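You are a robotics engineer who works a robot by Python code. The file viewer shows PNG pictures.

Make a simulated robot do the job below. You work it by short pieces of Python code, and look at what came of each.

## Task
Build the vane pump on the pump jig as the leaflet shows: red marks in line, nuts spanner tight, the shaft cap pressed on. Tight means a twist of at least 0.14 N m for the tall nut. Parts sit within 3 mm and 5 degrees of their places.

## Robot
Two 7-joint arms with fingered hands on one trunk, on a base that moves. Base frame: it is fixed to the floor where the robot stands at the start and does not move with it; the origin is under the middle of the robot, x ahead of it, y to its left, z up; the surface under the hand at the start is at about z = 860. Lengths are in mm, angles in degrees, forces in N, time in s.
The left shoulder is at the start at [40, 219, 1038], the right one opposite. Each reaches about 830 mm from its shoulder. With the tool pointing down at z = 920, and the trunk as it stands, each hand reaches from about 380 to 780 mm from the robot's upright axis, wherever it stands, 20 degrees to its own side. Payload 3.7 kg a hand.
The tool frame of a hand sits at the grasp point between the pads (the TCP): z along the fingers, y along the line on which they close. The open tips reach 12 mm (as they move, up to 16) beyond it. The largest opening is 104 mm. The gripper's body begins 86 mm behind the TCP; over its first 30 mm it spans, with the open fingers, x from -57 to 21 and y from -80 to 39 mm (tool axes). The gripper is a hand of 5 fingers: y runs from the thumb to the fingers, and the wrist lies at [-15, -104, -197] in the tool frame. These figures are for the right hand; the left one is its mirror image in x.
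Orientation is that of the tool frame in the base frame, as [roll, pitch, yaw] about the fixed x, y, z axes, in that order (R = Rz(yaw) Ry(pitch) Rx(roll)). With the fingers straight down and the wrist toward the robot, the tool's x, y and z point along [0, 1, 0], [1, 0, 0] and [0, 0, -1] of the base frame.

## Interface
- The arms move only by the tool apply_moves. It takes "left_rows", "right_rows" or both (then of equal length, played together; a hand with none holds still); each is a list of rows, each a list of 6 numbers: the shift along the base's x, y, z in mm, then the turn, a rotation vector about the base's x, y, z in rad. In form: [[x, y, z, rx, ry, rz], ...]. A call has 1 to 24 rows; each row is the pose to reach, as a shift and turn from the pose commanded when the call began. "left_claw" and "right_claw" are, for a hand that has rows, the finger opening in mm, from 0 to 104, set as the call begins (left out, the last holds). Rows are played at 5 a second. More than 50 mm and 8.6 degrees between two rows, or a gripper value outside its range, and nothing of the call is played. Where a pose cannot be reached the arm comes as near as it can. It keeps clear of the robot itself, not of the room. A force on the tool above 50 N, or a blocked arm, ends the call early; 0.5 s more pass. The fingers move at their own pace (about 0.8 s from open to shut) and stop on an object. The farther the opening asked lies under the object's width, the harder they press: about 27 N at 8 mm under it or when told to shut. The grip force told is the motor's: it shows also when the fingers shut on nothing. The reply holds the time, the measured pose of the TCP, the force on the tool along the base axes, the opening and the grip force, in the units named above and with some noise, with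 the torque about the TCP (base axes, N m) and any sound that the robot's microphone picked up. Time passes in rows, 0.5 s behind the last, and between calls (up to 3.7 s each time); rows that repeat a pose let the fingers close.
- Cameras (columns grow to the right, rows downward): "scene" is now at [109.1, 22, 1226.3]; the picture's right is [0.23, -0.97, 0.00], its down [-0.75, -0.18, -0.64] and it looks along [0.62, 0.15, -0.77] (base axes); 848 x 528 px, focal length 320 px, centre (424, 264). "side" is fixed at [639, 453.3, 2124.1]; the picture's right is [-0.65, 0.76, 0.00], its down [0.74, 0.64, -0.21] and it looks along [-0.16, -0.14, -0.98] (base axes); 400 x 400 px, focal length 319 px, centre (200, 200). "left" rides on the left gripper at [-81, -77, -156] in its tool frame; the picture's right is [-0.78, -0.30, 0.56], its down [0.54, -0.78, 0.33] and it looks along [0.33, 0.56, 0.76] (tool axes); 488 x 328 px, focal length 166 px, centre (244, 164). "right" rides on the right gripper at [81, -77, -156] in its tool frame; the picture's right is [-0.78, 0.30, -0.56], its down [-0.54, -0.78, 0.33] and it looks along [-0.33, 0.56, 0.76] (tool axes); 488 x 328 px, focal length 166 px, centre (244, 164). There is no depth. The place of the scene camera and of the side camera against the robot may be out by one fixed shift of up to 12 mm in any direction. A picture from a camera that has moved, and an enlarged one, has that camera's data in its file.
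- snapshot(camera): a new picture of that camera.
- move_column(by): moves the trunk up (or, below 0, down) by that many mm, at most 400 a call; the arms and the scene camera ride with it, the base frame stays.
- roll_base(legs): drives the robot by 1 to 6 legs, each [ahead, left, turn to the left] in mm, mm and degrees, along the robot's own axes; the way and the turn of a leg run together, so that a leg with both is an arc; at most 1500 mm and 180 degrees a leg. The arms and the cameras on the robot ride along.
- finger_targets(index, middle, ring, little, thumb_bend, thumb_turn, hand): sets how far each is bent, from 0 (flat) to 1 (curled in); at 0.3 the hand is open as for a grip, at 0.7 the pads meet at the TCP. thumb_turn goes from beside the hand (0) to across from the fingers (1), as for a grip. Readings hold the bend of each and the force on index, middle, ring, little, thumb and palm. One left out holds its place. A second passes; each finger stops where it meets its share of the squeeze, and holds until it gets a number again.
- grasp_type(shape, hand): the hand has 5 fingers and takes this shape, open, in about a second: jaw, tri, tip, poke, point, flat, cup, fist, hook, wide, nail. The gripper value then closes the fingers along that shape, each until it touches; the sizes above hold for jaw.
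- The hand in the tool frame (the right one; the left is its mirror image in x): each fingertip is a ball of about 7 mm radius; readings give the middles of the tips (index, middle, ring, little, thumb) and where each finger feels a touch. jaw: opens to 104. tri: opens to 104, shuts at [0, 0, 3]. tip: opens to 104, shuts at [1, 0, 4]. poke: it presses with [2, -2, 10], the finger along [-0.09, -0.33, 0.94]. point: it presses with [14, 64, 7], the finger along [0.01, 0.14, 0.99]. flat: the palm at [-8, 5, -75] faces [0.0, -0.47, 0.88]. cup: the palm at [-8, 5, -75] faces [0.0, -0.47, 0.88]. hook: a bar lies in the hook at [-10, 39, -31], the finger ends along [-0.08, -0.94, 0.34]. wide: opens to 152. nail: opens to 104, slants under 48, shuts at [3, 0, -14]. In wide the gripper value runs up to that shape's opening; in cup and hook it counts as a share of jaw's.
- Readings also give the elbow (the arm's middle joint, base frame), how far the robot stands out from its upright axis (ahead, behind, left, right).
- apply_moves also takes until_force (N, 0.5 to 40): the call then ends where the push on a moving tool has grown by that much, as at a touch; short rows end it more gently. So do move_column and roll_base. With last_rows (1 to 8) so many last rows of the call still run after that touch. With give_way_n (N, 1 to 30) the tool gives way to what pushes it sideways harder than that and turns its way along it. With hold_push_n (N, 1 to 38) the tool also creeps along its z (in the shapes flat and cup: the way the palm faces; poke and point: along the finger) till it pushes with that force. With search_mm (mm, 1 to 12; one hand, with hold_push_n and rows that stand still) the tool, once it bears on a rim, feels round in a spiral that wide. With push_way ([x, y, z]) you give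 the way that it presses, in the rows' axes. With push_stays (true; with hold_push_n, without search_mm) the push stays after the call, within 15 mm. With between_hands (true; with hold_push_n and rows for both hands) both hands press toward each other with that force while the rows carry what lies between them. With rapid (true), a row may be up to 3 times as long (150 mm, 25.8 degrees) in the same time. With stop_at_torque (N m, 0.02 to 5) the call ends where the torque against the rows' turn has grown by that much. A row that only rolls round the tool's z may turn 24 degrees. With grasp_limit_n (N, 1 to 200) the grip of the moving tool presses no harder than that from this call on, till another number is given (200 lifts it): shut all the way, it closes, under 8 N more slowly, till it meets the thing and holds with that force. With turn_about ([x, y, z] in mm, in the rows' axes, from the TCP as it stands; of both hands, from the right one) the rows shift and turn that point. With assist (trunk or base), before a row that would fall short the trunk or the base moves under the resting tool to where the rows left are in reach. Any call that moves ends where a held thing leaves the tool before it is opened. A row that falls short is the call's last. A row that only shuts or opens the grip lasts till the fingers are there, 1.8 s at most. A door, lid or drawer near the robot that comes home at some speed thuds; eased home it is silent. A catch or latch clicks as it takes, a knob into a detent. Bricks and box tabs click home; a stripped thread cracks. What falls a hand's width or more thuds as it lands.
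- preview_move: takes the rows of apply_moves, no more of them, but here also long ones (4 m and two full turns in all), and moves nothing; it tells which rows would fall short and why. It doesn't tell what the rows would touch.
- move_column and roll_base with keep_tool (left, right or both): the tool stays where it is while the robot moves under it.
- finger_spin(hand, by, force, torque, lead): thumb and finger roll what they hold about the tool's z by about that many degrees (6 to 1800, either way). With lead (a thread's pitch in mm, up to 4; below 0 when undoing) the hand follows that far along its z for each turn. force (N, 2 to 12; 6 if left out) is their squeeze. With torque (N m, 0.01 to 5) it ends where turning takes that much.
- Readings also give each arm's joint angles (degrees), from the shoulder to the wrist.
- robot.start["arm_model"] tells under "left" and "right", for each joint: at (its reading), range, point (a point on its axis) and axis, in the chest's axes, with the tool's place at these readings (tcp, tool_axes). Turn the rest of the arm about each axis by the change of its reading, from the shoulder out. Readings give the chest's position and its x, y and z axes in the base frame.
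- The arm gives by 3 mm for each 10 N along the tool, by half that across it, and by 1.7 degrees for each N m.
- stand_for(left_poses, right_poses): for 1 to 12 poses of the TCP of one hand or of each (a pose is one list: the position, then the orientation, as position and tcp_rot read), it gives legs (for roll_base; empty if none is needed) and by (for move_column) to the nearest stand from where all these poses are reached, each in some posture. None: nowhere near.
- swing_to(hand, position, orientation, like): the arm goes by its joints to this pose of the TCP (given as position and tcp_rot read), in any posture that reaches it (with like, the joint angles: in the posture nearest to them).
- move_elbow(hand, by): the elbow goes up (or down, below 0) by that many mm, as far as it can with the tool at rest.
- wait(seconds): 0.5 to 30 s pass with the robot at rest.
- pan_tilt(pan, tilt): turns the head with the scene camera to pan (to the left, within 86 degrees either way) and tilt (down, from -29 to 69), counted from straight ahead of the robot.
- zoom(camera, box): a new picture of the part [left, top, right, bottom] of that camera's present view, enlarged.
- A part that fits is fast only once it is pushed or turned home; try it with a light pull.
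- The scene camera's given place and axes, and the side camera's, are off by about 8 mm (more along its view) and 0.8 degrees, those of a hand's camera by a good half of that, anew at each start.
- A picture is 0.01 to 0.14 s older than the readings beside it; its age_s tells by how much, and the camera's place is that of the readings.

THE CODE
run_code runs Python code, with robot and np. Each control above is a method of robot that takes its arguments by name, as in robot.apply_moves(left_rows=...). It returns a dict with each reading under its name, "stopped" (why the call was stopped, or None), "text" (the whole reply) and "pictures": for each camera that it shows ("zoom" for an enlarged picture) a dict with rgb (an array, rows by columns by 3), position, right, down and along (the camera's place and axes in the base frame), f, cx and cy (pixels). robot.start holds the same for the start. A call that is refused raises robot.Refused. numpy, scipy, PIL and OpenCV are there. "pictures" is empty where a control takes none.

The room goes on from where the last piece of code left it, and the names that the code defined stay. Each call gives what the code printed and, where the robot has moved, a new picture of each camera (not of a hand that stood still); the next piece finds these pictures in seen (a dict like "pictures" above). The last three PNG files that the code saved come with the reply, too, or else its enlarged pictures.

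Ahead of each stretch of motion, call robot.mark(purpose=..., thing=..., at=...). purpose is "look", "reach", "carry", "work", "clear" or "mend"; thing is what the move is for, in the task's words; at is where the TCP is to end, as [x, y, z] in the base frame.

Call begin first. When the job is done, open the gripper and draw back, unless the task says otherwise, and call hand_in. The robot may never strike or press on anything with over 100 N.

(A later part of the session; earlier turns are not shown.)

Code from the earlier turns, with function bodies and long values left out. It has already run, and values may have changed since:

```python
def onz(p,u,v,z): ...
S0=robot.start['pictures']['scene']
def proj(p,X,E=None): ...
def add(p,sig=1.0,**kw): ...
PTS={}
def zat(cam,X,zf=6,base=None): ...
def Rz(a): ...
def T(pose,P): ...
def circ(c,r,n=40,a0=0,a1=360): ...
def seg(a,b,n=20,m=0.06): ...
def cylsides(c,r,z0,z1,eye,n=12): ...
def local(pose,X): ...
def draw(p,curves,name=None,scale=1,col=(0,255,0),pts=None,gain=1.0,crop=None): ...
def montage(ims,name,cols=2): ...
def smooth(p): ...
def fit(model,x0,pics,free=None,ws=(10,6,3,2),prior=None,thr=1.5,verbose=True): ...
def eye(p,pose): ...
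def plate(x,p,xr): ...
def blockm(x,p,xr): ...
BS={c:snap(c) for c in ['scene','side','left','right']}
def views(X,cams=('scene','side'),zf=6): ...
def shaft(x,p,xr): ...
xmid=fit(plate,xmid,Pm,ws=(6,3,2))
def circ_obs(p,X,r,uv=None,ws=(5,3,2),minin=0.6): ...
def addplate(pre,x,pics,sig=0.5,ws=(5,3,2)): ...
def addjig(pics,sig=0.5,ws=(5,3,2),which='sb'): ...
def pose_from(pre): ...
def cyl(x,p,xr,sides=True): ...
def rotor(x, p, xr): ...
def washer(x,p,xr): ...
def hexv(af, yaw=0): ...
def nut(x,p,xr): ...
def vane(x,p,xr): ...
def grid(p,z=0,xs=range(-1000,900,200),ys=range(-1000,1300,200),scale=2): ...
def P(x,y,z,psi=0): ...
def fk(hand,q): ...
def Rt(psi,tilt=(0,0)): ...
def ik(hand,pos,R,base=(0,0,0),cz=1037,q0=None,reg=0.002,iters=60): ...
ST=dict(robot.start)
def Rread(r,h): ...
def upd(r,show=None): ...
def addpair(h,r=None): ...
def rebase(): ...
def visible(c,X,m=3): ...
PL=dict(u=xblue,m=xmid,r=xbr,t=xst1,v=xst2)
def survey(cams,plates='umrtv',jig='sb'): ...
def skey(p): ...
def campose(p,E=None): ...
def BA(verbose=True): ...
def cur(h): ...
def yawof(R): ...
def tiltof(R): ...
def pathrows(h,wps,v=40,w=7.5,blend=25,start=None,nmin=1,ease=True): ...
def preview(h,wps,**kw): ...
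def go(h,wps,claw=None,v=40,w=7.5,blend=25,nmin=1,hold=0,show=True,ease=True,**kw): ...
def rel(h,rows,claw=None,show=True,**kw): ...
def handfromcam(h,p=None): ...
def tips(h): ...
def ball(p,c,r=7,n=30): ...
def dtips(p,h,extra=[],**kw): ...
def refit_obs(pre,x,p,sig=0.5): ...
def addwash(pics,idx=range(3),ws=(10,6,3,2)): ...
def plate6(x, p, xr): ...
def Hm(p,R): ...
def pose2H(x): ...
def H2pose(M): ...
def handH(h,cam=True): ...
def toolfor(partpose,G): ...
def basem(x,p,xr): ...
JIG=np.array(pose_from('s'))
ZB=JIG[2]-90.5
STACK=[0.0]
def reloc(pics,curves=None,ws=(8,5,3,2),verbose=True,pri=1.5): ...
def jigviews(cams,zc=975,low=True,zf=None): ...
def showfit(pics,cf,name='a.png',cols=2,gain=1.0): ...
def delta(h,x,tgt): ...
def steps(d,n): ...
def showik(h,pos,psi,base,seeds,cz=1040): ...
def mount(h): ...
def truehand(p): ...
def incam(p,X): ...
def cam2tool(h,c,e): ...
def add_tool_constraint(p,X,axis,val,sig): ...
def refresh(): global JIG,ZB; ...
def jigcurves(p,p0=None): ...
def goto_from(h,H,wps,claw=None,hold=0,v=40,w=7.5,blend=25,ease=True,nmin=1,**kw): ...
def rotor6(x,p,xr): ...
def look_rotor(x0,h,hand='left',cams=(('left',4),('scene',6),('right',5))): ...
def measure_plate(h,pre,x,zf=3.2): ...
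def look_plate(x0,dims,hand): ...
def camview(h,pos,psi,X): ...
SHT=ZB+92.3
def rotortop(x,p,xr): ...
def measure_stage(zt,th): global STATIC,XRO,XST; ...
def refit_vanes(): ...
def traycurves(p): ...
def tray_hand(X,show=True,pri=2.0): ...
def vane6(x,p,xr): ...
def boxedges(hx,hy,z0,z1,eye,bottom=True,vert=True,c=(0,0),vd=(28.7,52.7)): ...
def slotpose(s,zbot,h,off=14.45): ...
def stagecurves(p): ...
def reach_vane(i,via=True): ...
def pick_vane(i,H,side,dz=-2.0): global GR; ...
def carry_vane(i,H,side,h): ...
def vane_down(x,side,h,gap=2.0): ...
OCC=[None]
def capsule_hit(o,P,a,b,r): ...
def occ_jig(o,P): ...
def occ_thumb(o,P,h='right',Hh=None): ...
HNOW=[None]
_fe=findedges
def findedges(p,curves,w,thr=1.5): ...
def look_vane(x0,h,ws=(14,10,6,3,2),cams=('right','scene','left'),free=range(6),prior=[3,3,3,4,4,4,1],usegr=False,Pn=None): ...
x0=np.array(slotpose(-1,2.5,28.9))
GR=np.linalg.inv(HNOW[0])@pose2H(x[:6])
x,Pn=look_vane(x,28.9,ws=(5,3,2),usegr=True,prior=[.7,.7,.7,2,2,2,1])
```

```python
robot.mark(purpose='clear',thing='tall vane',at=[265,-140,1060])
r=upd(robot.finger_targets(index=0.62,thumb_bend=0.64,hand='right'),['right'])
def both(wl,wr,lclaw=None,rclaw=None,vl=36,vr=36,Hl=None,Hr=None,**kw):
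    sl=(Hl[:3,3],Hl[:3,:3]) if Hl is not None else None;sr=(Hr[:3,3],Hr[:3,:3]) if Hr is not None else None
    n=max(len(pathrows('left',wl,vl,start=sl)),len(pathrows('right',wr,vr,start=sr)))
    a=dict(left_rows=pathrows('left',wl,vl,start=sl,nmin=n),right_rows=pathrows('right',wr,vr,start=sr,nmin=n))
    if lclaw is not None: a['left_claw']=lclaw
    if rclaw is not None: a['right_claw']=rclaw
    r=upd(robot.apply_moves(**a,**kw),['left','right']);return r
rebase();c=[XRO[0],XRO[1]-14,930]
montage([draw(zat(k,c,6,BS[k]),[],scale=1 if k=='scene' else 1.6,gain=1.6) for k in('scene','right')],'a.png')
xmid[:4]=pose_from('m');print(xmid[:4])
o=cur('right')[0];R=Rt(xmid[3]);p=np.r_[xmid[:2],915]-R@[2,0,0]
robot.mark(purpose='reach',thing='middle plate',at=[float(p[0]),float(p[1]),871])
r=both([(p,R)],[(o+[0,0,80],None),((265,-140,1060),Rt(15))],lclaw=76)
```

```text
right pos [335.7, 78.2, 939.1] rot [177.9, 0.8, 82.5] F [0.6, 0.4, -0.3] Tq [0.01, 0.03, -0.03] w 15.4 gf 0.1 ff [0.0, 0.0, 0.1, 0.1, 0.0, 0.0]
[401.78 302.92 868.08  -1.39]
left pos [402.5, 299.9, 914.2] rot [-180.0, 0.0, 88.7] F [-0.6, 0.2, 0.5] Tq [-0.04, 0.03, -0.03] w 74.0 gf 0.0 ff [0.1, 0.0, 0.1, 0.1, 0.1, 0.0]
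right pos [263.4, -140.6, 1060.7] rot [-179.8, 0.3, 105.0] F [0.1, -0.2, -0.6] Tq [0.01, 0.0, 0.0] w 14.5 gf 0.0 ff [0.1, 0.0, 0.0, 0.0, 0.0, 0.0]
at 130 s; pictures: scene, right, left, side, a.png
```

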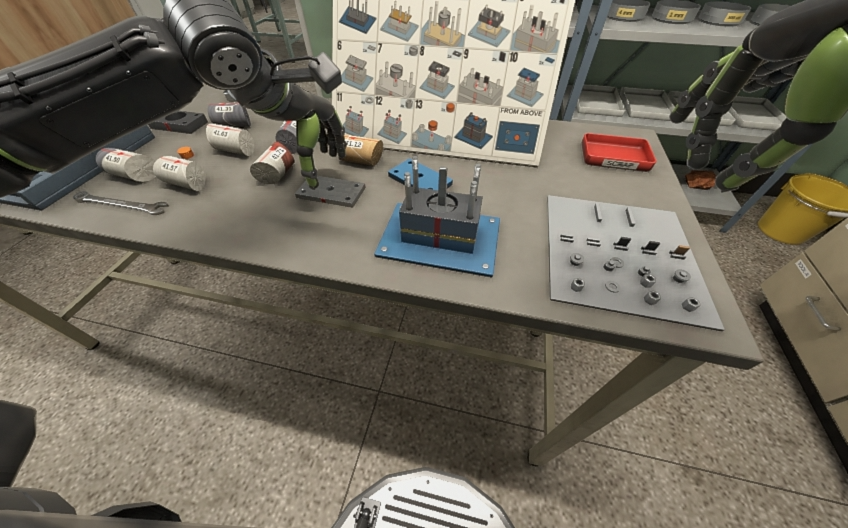

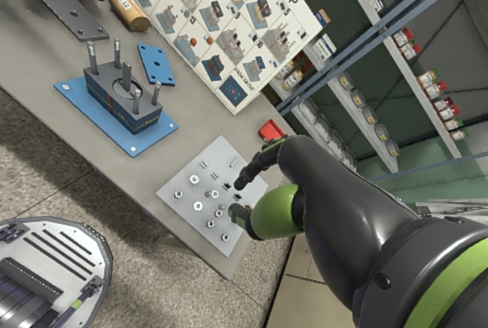

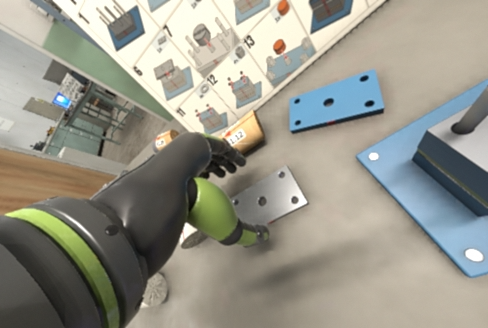

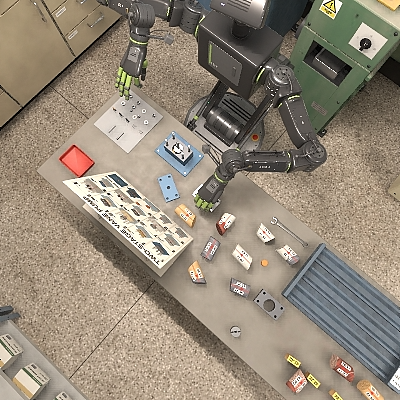

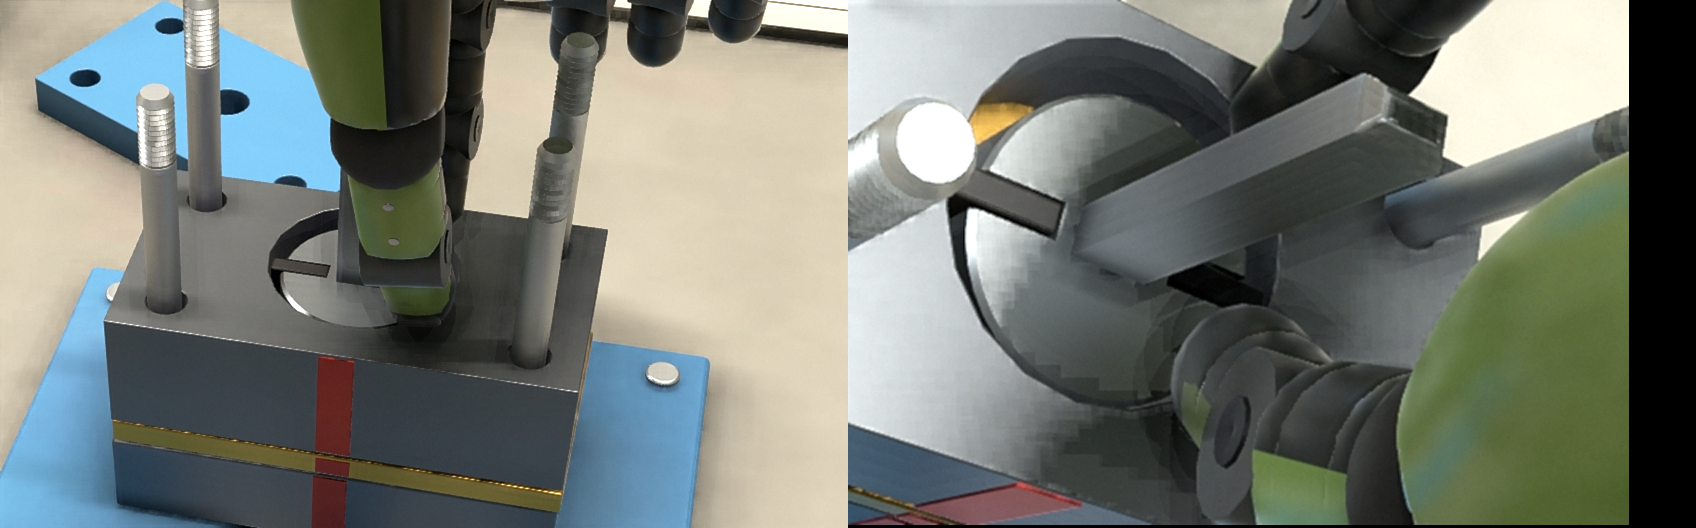

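```python
rebase();addpair('left');addpair('right')
montage([draw(zat(k,[XRO[0],XRO[1],926],6,BS[k]),[],scale=1 if k=='scene' else 1.6,gain=1.4) for k in('scene','right')],'a.png')
def static_left(p): return jigcurves(p)+plate(PL['u'],p,PL['u'])
PL['u'][:4]=pose_from('u');PL['u'][6]=11.9
a=zat('left',xmid[:3],4,BS['left']);b=zat('scene',xmid[:3],6,BS['scene'])
reloc([zat('left',PL['u'][:3],3,BS['left']),zat('left',[340,150,880],3,BS['left']),zat('scene',[JIG[0],JIG[1],920],4,BS['scene'])],static_left)
x=fit(plate,xmid,[a,b],free=[0,1,2,3],ws=(8,5,3,2));print(x[:4]-xmid[:4]);xmid=x
H=truehand(a);print(H[:3,3]);showfit([a,b],lambda p:plate(x,p,x),'b.png')
print('core',onz(S0,322,210,858.2),onz(S0,296,200,858.2))
```

```text
reloc left [-0.04  1.09 -1.01 -0.    0.02  0.01] n 233 med 0.29 inl 0.99
reloc scene [ 0.09  0.14  0.16  0.02 -0.01  0.  ] n 407 med 0.18 inl 0.99
fit [401.88 302.85 868.13  -1.46  28.75  52.64   9.84   4.85   6.72  -0.02   0.16] n 343 med 0.34 inl 0.96
[ 0.11 -0.07  0.06 -0.06]
[401.39 299.1  914.28]
core [494.21 285.07 858.2 ] [509.63 341.56 858.2 ]
at 130 s; pictures: a.png, b.png
```

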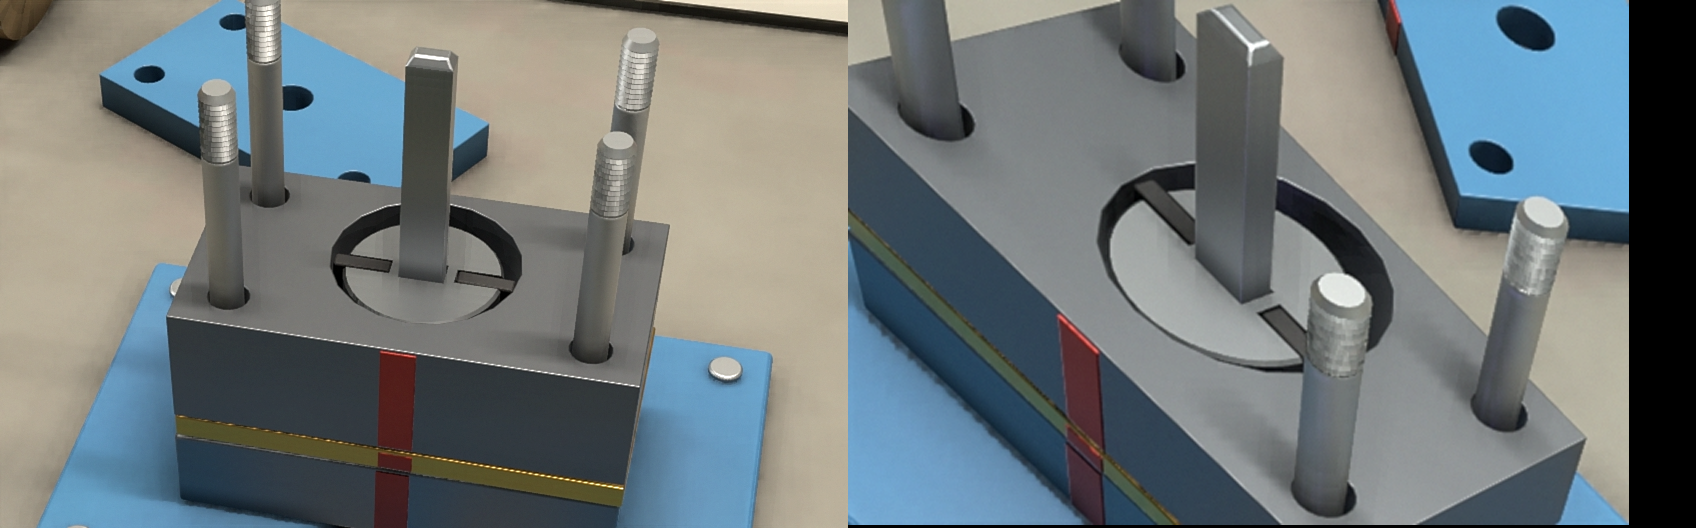

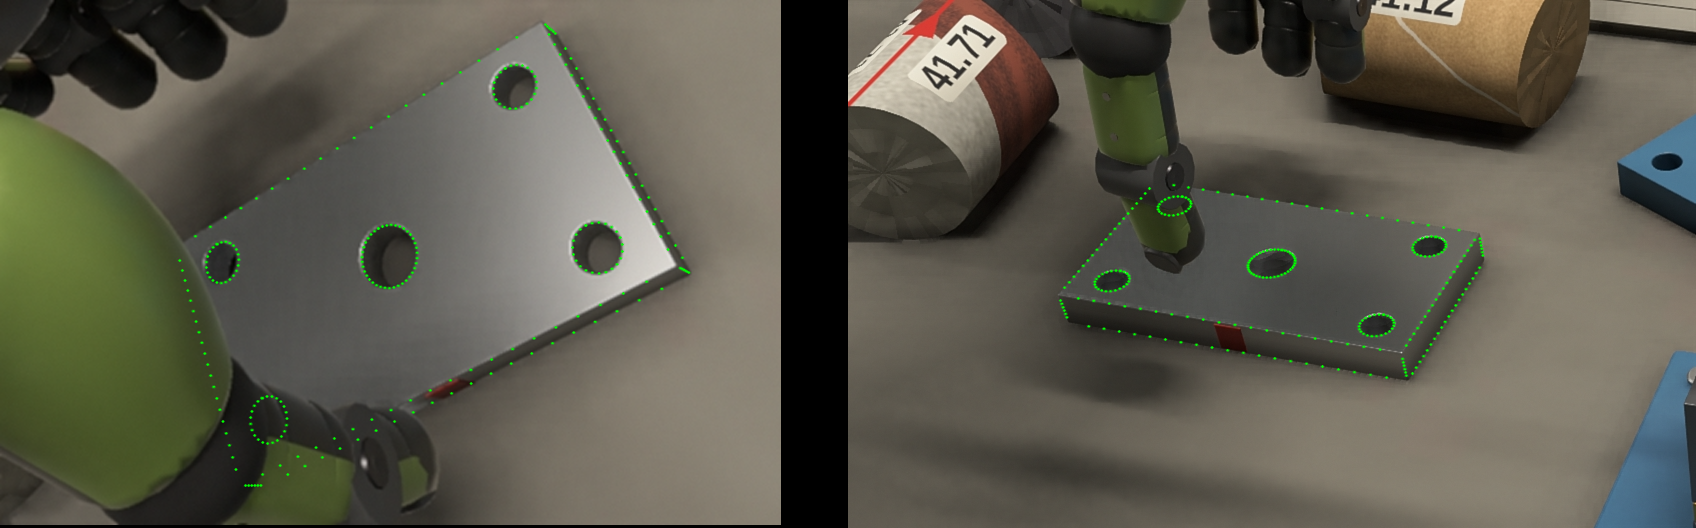

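```python
def down_to_table(h,H,x,xoff,claw=68,ztab=858.2):
    R=Rt(x[3]);p=np.r_[x[:2],ztab+19]-R@[xoff,-0.7,0]
    r=goto_from(h,H,[(p+[0,0,12],R),(p,R)],v=16,claw=claw,show=False)
    r=rel(h,[[0,0,-z] for z in(2,3.5,5,6,7,8,9,10,11)],until_force=1.8);print(r[h+'_fingertips'],r.get(h+'_touch'))
    return r
r=down_to_table('left',H,xmid,2)
rebase();a=zat('left',xmid[:3],3.5,BS['left']);b=zat('scene',xmid[:3],6,BS['scene'])
reloc([a],lambda p:plate(xmid,p,xmid));H=truehand(a);print(H[:3,3],(np.linalg.inv(H)@pose2H(xmid[:4]))[:3,3])
montage([dtips(a,'left',plate(xmid,a,xmid),scale=1.6),dtips(b,'left',plate(xmid,b,xmid))],'a.png')
```

```text
left joints allow a turn about the tool's z of: [130.0, -160.0]
left pos [403.9, 301.5, 872.5] rot [179.9, -0.1, 88.6] F [0.1, -0.1, 0.9] Tq [0.03, -0.07, -0.02] w 65.5 gf 0.2 ff [0.0, 0.8, 0.0, 0.0, 0.1, 0.0]
STOPPED: stopped in row 6 (left hand): the force on the tool changed by as much as was asked; the commanded pose now lies on the row's line, as far along as the tool got
left joints allow a turn about the tool's z of: [130.0, -160.0] | stopped in row 6 (left hand): the force on the tool changed by as much as was asked; the commanded pose now lies on the row's line, as far along as the tool got
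[[-6.0, 41.8, 4.8], [11.2, 41.2, 4.4], [27.0, 41.9, 0.0], [43.1, 43.4, -13.1], [-0.5, -41.1, 2.9]] [None, [7.1, 40.8, 11.4], None, None, None]
reloc left [-0.06  1.27  0.37 -0.   -0.12  0.01] n 136 med 0.18 inl 0.98
[402.84 301.43 871.08] [ 1.39 -1.    2.95]
at 133 s; pictures: scene, left, side, a.png
```

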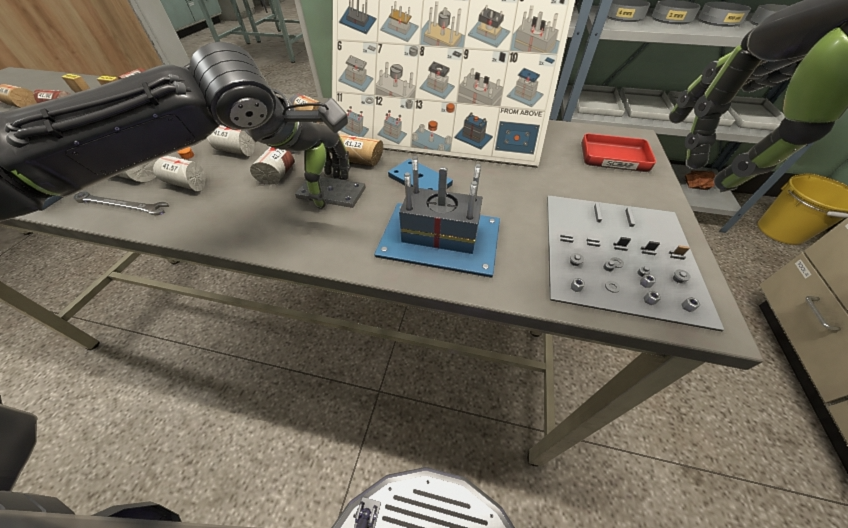

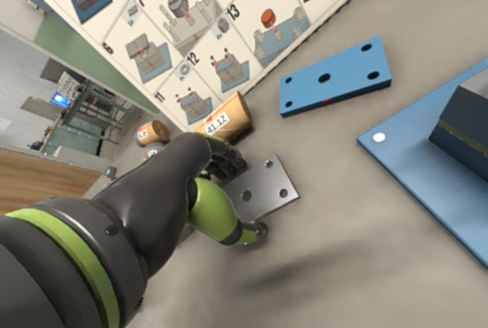

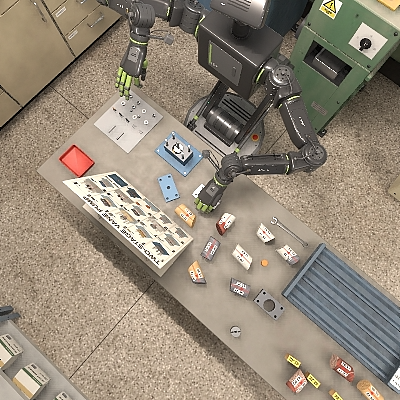

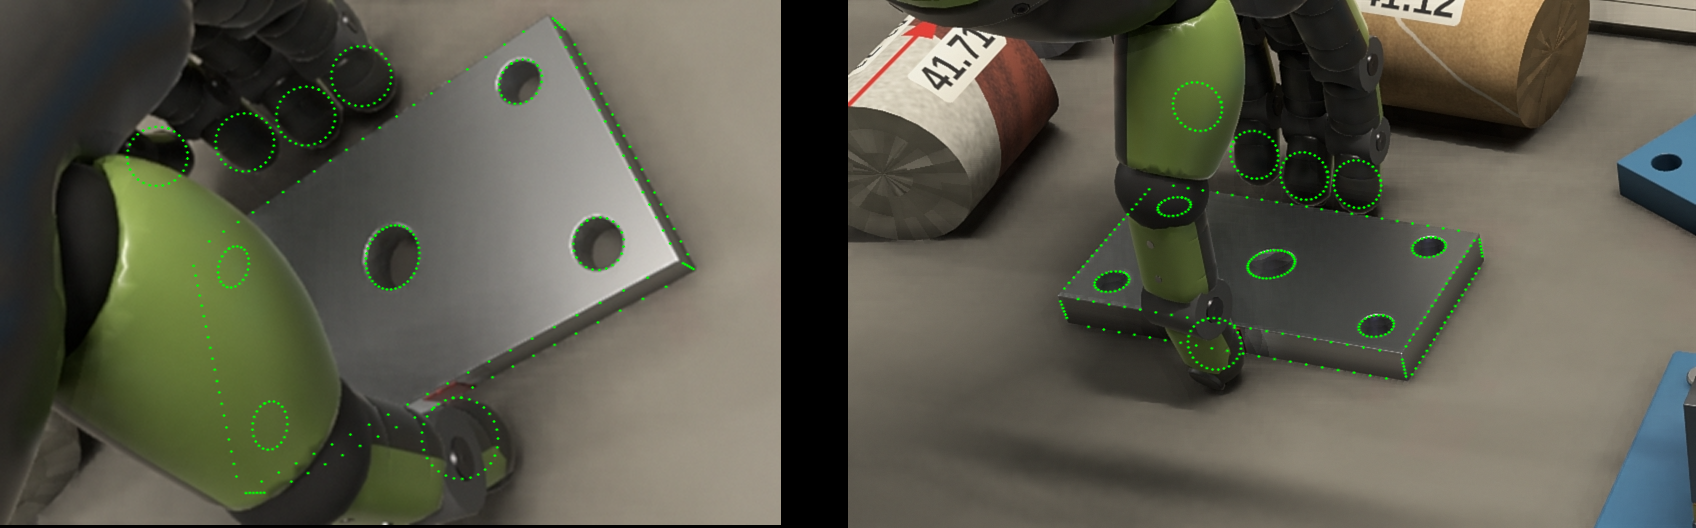

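```python
add_tool_constraint(a,xmid[:3],2,1.5,0.8)
r=rel('left',[[0,0,0]],claw=45);print(r['left_fingertips'],r.get('left_touch'))
r=upd(robot.finger_targets(ring=0.15,little=0.1,hand='left'),['left']);print(r['left_fingertips'],r.get('left_touch'))
rebase();a=zat('left',xmid[:3],3.5,BS['left']);b=zat('scene',xmid[:3],6,BS['scene'])
reloc([zat('left',PL['u'][:3],3,BS['left']),zat('left',[340,150,880],3,BS['left']),zat('scene',[JIG[0],JIG[1],920],4,BS['scene'])],static_left)
x=fit(plate6,[*xmid[:4],0,0,9.9,6.75,0],[a,b],free=range(6),ws=(8,5,3,2))
H=truehand(a);GR=np.linalg.inv(H)@pose2H(x[:6]);print('in tool',GR[:3,3])
showfit([a,b],lambda p:plate6(x,p,x))
```

```text
left pos [403.8, 301.4, 872.8] rot [179.9, 0.0, 88.6] F [-0.3, 0.2, 2.2] Tq [0.01, -0.08, -0.01] w 49.8 gf 16.9 ff [8.6, 4.6, 2.0, 0.0, 14.2, 0.1]
left joints allow a turn about the tool's z of: [130.0, -160.0]
[[-5.8, 32.3, 3.7], [10.7, 32.7, 4.1], [27.6, 31.7, 0.5], [42.6, 28.3, -11.7], [0.1, -36.5, 3.9]] [[-5.7, 27.5, 3.4], [11.1, 28.5, 4.6], [26.8, 26.9, 1.7], None, [-0.2, -29.5, 3.0]]
left pos [404.2, 300.9, 872.3] rot [179.7, 0.1, 88.6] F [-0.7, -1.2, 2.3] Tq [-0.02, 0.0, 0.02] w 52.4 gf 17.2 ff [11.0, 6.4, 0.0, 0.0, 16.8, 0.0]
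[[-4.9, 32.2, 4.3], [11.6, 32.9, 4.1], [29.0, 73.8, -6.6], [47.6, 63.9, -24.3], [0.3, -35.3, 2.7]] [[-6.1, 29.2, 5.4], [11.4, 27.9, 4.1], None, None, [-0.3, -29.4, 3.0]]
reloc left [-0.31  0.22 -1.03  0.   -0.01 -0.  ] n 213 med 0.32 inl 0.99
reloc scene [ 0.03  0.09  0.15  0.01 -0.   -0.01] n 412 med 0.18 inl 0.97
fit [401.85 302.96 867.99  -0.9    0.06  -0.15   9.9    6.75   0.  ] n 314 med 0.22 inl 0.95
in tool [ 1.78 -0.34  3.49]
at 136 s; pictures: scene, left, side, a.png
```

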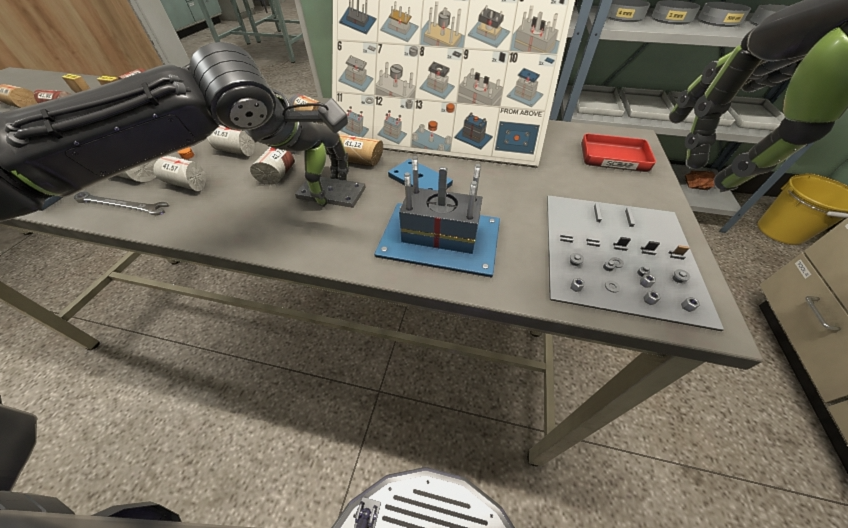

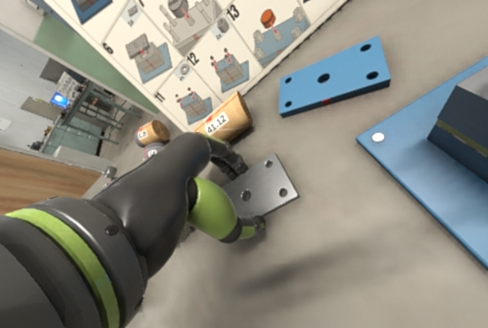

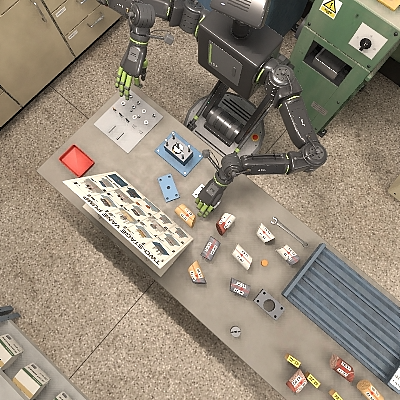

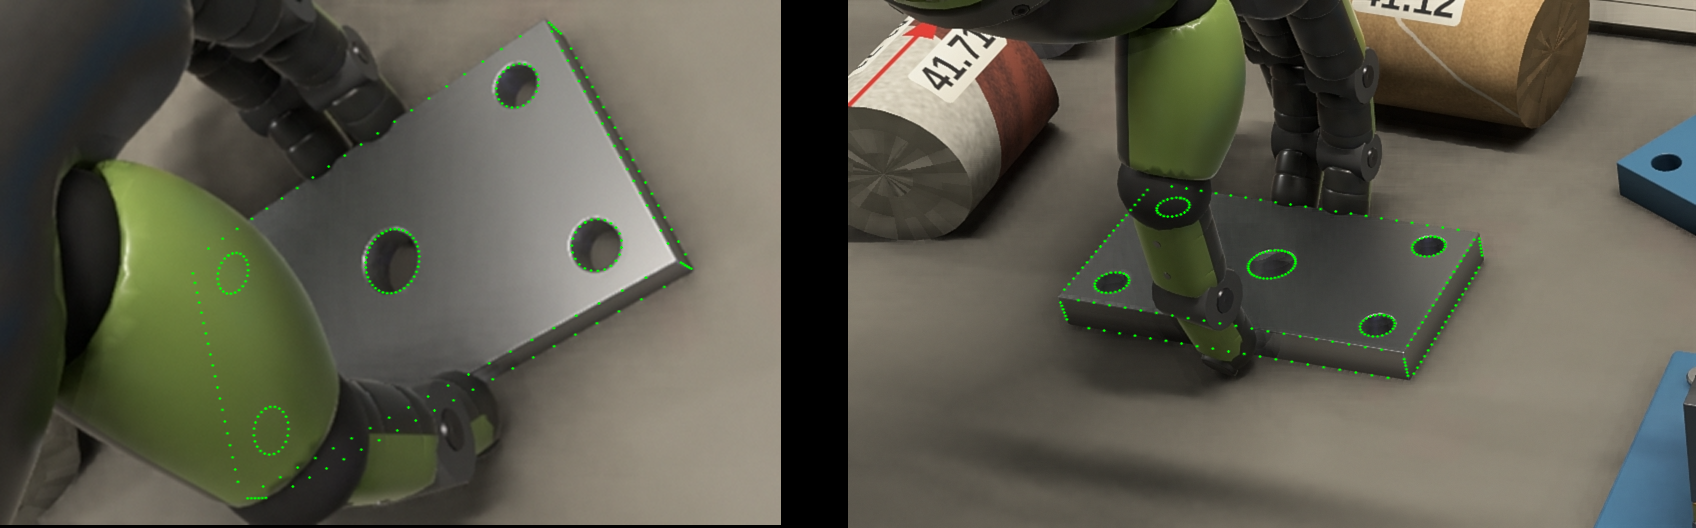

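```python
def carry_plate(h,H,dims,thing,zend):
    p,R=toolfor([JIG[0],JIG[1],SHT+dims[0]+8,JIG[3],0,0],GR);R=Rt(yawof(R));o=H[:3,3]
    robot.mark(purpose='carry',thing=thing,at=[float(p[0]),float(p[1]),float(zend)])
    r=goto_from(h,H,[(o+[0,0,25],None)],v=12);print(r.get(h+'_touch'))
    if r[h+'_finger_force']<8: print('grip lost?');return None
    o=cur(h)[0];d=o[:2]-p[:2];L=np.linalg.norm(d)
    mid=p[:2]+d/L*min(125,L*0.9)
    r=go(h,[((*mid,p[2]+10),R),((*(p[:2]+d/L*15),p[2]+10),R),(p,R)],v=26,hold=1);addpair(h);print(r.get(h+'_touch'))
    return look_plate(H2pose(handH(h)@GR),dims,h)
DM=[9.9,6.75,0]
x=carry_plate('left',H,DM,'middle plate',938)
```

```text
left pos [401.9, 301.7, 895.5] rot [180.0, 0.0, 88.6] F [0.1, -0.3, -4.3] Tq [0.02, -0.01, 0.0] w 52.4 gf 16.1 ff [10.0, 6.1, 0.1, 0.1, 16.1, 0.1]
left joints allow a turn about the tool's z of: [130.0, -160.0]
[[-4.9, 28.3, 3.9], [11.2, 28.2, 3.7], None, None, [-0.4, -30.5, 2.6]]
left pos [334.8, 92.4, 1002.8] rot [-180.0, 0.0, 89.6] F [0.3, -0.5, -5.5] Tq [-0.01, 0.04, -0.01] w 52.7 gf 15.8 ff [9.8, 6.0, 0.0, 0.0, 15.9, 0.0]
left joints allow a turn about the tool's z of: [160.0, -130.0]
[[-4.9, 28.8, 3.6], [11.0, 27.6, 4.2], None, None, [0.9, -29.0, 2.3]]
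reloc scene [-0.05 -0.18  0.34 -0.03  0.01 -0.01] n 338 med 0.23 inl 0.96
reloc left [-2.58 -0.86  0.5  -0.26  0.46  0.01] n 241 med 0.19 inl 0.95
reloc right [-1.15 -0.14 -0.   -0.01 -0.01  0.  ] n 268 med 0.17 inl 0.96
fit [335.56  94.51 998.48  -0.    -0.52   0.1    9.9    6.75   0.  ] n 275 med 0.35 inl 0.89
bottom offset [1.71 0.24] over shaft top 7.99 over stack 64.49 yaw -0.13 tilt [-0.52  0.1 ]
at 141 s; pictures: scene, left, side, a.png
```

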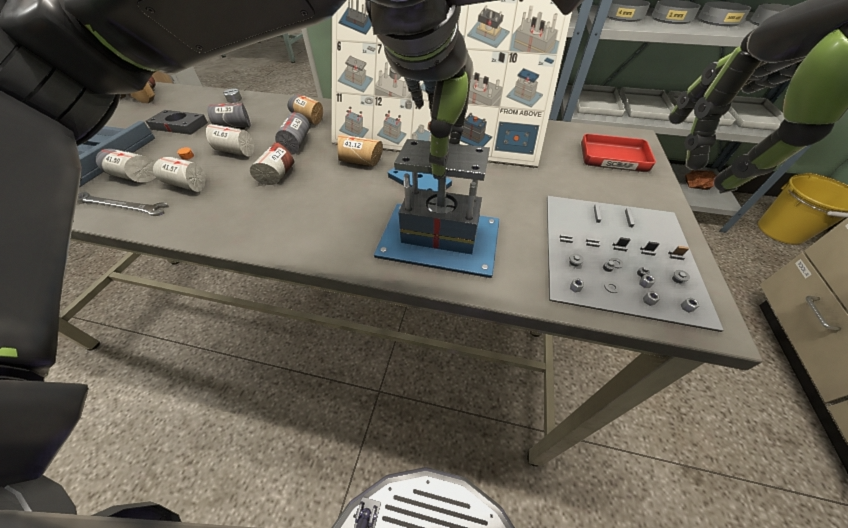

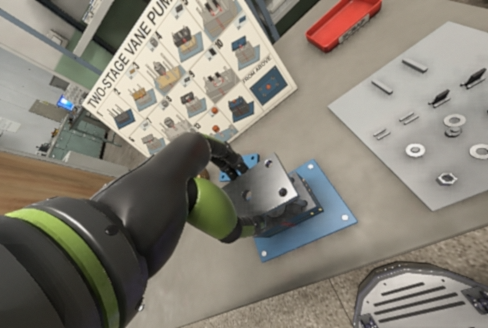

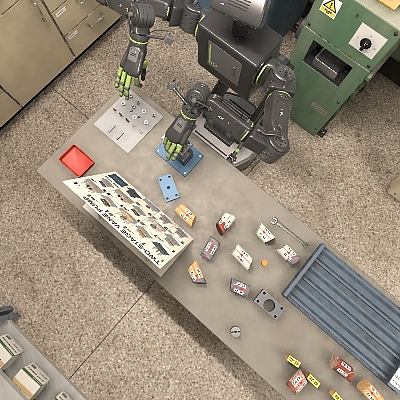

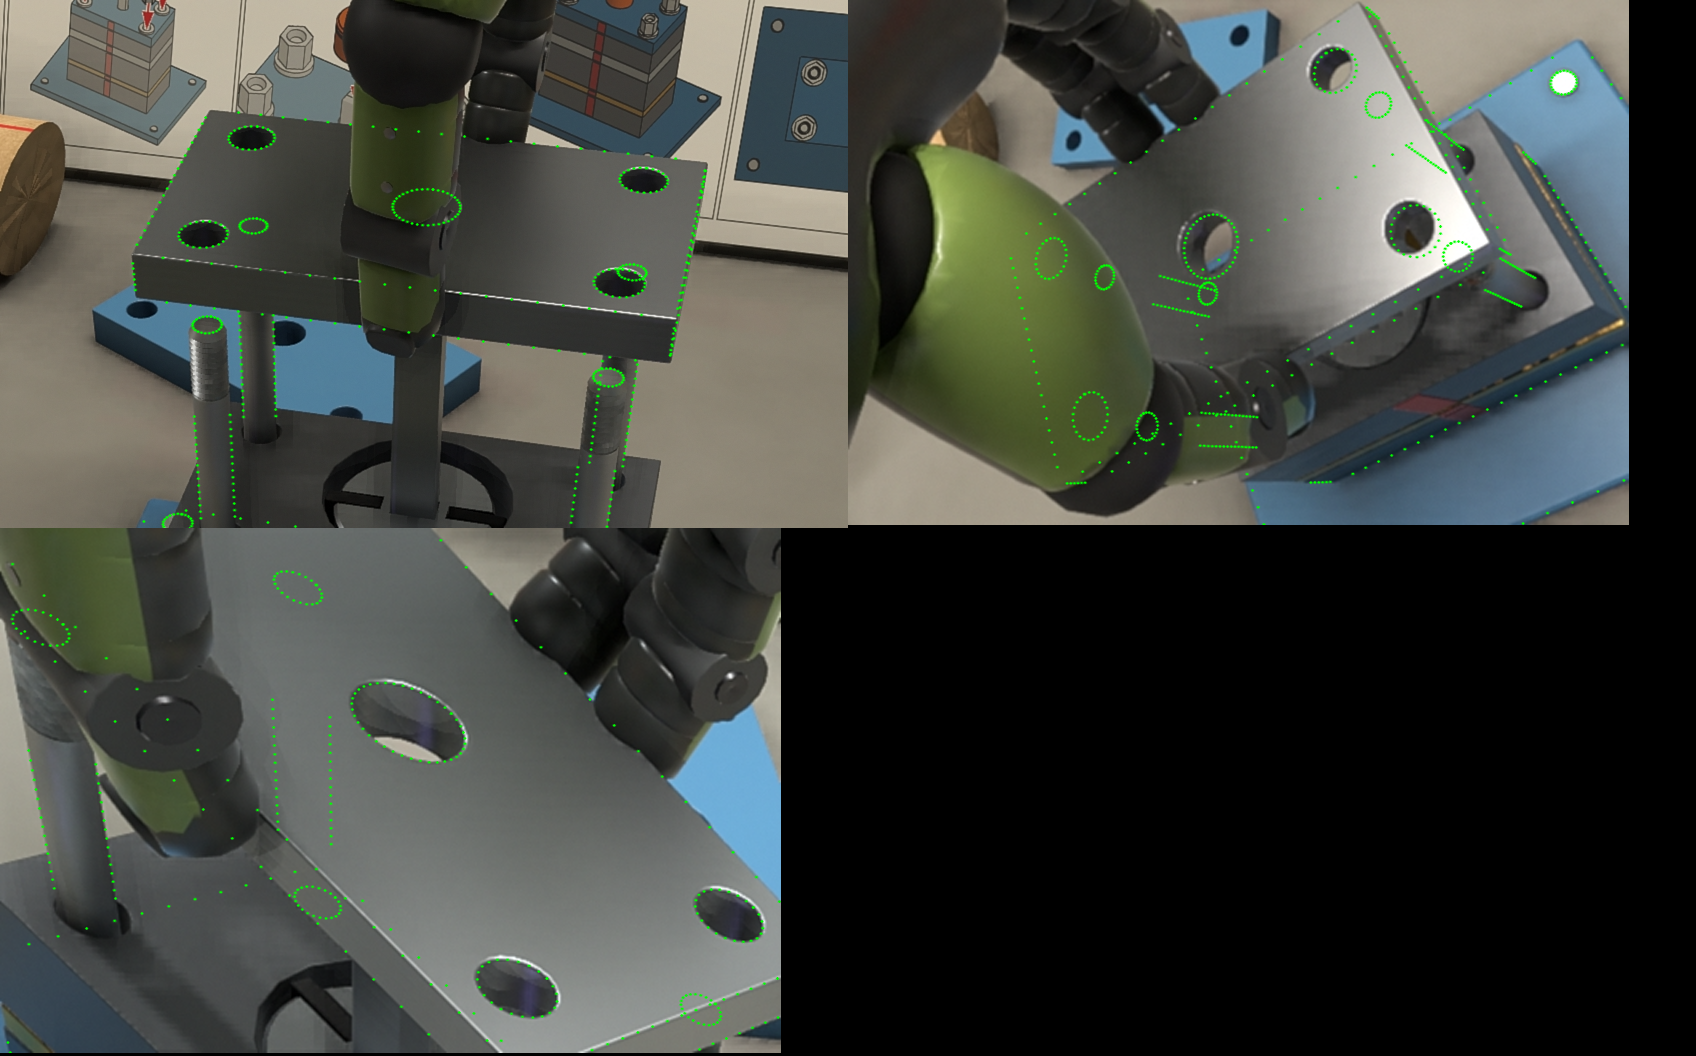

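```python
def lower_plate(h,x,dims,gain=0.9,force=5.5,first=None):
    b=T(x[:6],[[0,0,-dims[0]]])[0];e=(JIG[:2]-b[:2])*gain;D=b[2]-ZB-STACK[0]+2.5;g=b[2]-SHT
    zs=[g*0.3,g*0.7]+list(g+np.array([0,2,4,7,11])) if g>2 else [2,5]
    while zs[-1]<D-11: zs.append(zs[-1]+5)
    zs+= [z for z in(D-7,D-4.5,D-3,D-1.5,D) if z>zs[-1]+0.5]
    if first: zs=[z for z in zs if z<first]
    r=rel(h,[[e[0],e[1],-z] for z in zs[:24]],until_force=force);print(r.get(h+'_touch'))
    return r
z0=ST['left_position'][2]
r=lower_plate('left',x,DM)
x=look_plate([JIG[0],JIG[1],x[2]-(z0-r['left_position'][2]),JIG[3],0,0],DM,'left')
```

```text
left pos [334.0, 93.8, 975.5] rot [-180.0, 0.0, 89.6] F [1.7, 0.1, -4.2] Tq [0.0, 0.03, 0.01] w 52.7 gf 16.2 ff [10.4, 6.2, 0.0, 0.0, 15.6, 0.1]
STOPPED: stopped in row 11 (left hand): the force on the tool changed by as much as was asked; the commanded pose now lies on the row's line, as far along as the tool got
left joints allow a turn about the tool's z of: [180.0, -140.0] | stopped in row 11 (left hand): the force on the tool changed by as much as was asked; the commanded pose now lies on the row's line, as far along as the tool got
[[-4.6, 28.4, 3.2], [11.1, 28.3, 3.9], None, None, [0.3, -28.8, 3.4]]
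reloc scene [-0.05 -0.12  0.48 -0.    0.01  0.  ] n 348 med 0.16 inl 0.95
reloc left [-0.14  0.08 -0.41  0.    0.02  0.02] n 287 med 0.12 inl 0.99
reloc right [-1.3  -0.12  0.41  0.01  0.   -0.  ] n 289 med 0.15 inl 0.99
fit [332.91  94.79 970.9    0.07  -0.38   0.27   9.9    6.75   0.  ] n 349 med 0.35 inl 0.92
bottom offset [-0.97  0.53] over shaft top -19.58 over stack 36.92 yaw -0.06 tilt [-0.38  0.27]
at 144 s; pictures: scene, left, side, a.png
```

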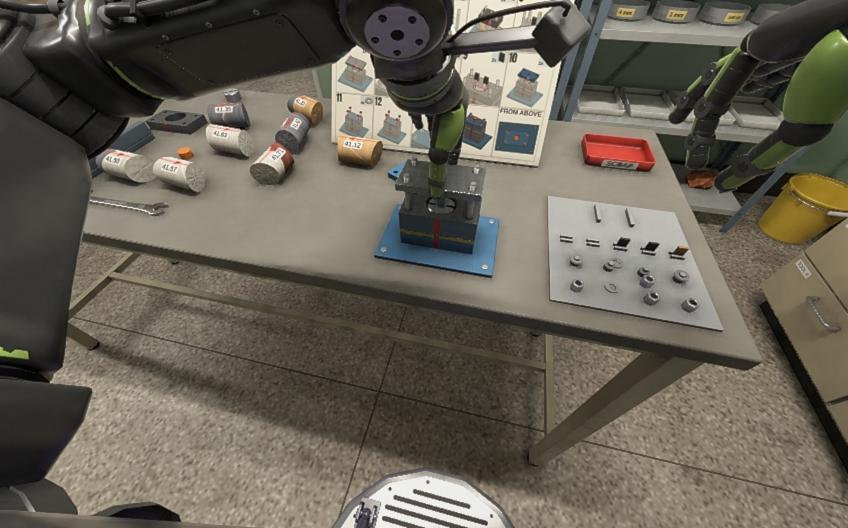

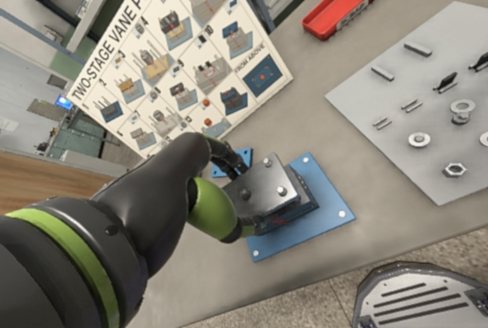

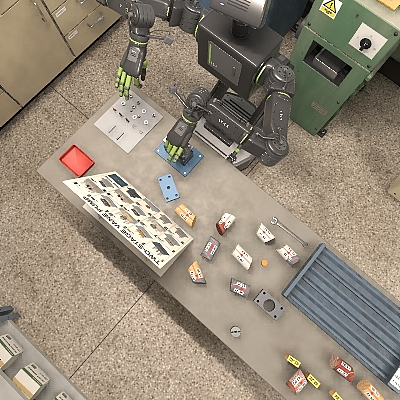

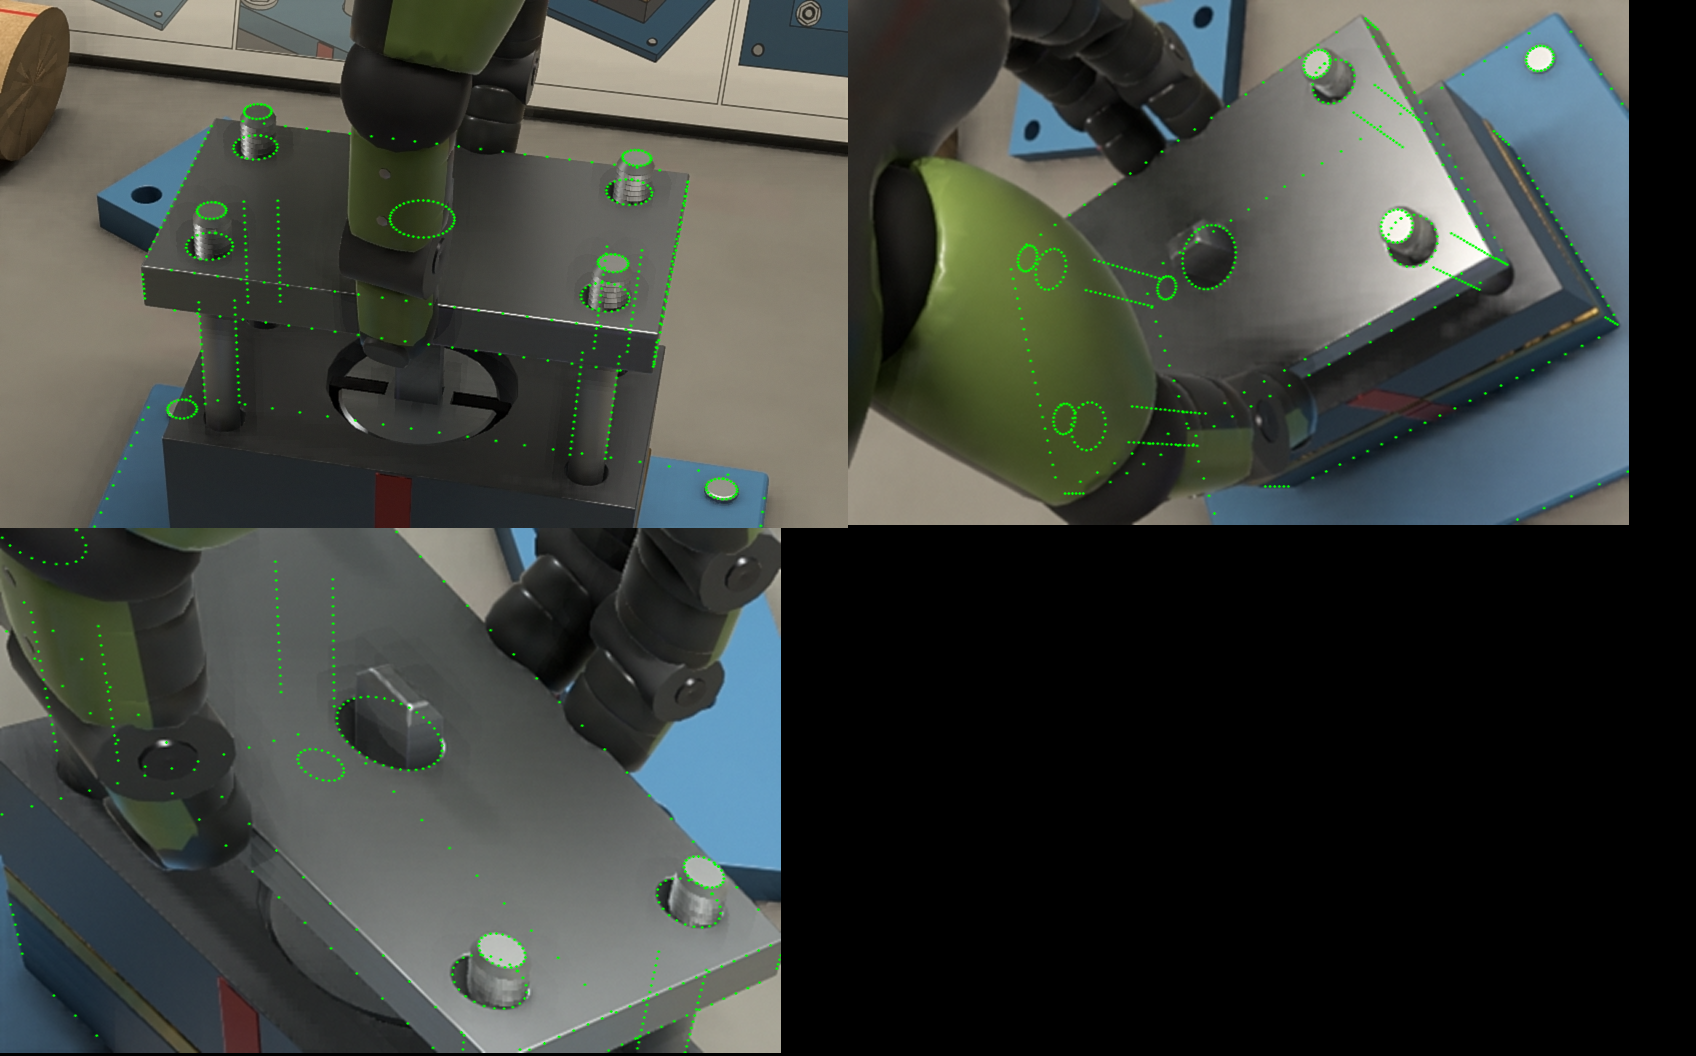

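```python
z0=ST['left_position'][2]
r=lower_plate('left',x,DM,gain=1.0,force=5)
x=look_plate([JIG[0],JIG[1],x[2]-(z0-r['left_position'][2]),JIG[3],0,0],DM,'left')
```

```text
left pos [335.8, 91.3, 938.3] rot [179.9, 0.1, 89.6] F [0.2, 0.0, -1.5] Tq [0.01, -0.04, 0.01] w 52.5 gf 16.2 ff [10.1, 6.0, 0.1, 0.0, 16.0, 0.0]
left joints allow a turn about the tool's z of: [210.0, -130.0]
[[-4.5, 29.0, 3.7], [11.1, 28.1, 3.7], None, None, [-0.1, -28.8, 2.7]]
reloc scene [ 0.02 -0.29  0.14 -0.04  0.   -0.03] n 422 med 0.19 inl 0.96
reloc left [ 0.6  -0.11 -0.03  0.02  0.03 -0.02] n 298 med 0.1 inl 0.96
reloc right [-1.43 -0.12  0.36  0.01  0.01 -0.02] n 358 med 0.17 inl 0.97
fit [333.83  93.74 934.12   0.08   0.07  -0.07   9.9    6.75   0.  ] n 324 med 0.39 inl 0.94
bottom offset [ 0.02 -0.44] over shaft top -56.37 over stack 0.13 yaw -0.05 tilt [ 0.07 -0.07]
at 146 s; pictures: scene, left, side, a.png
```

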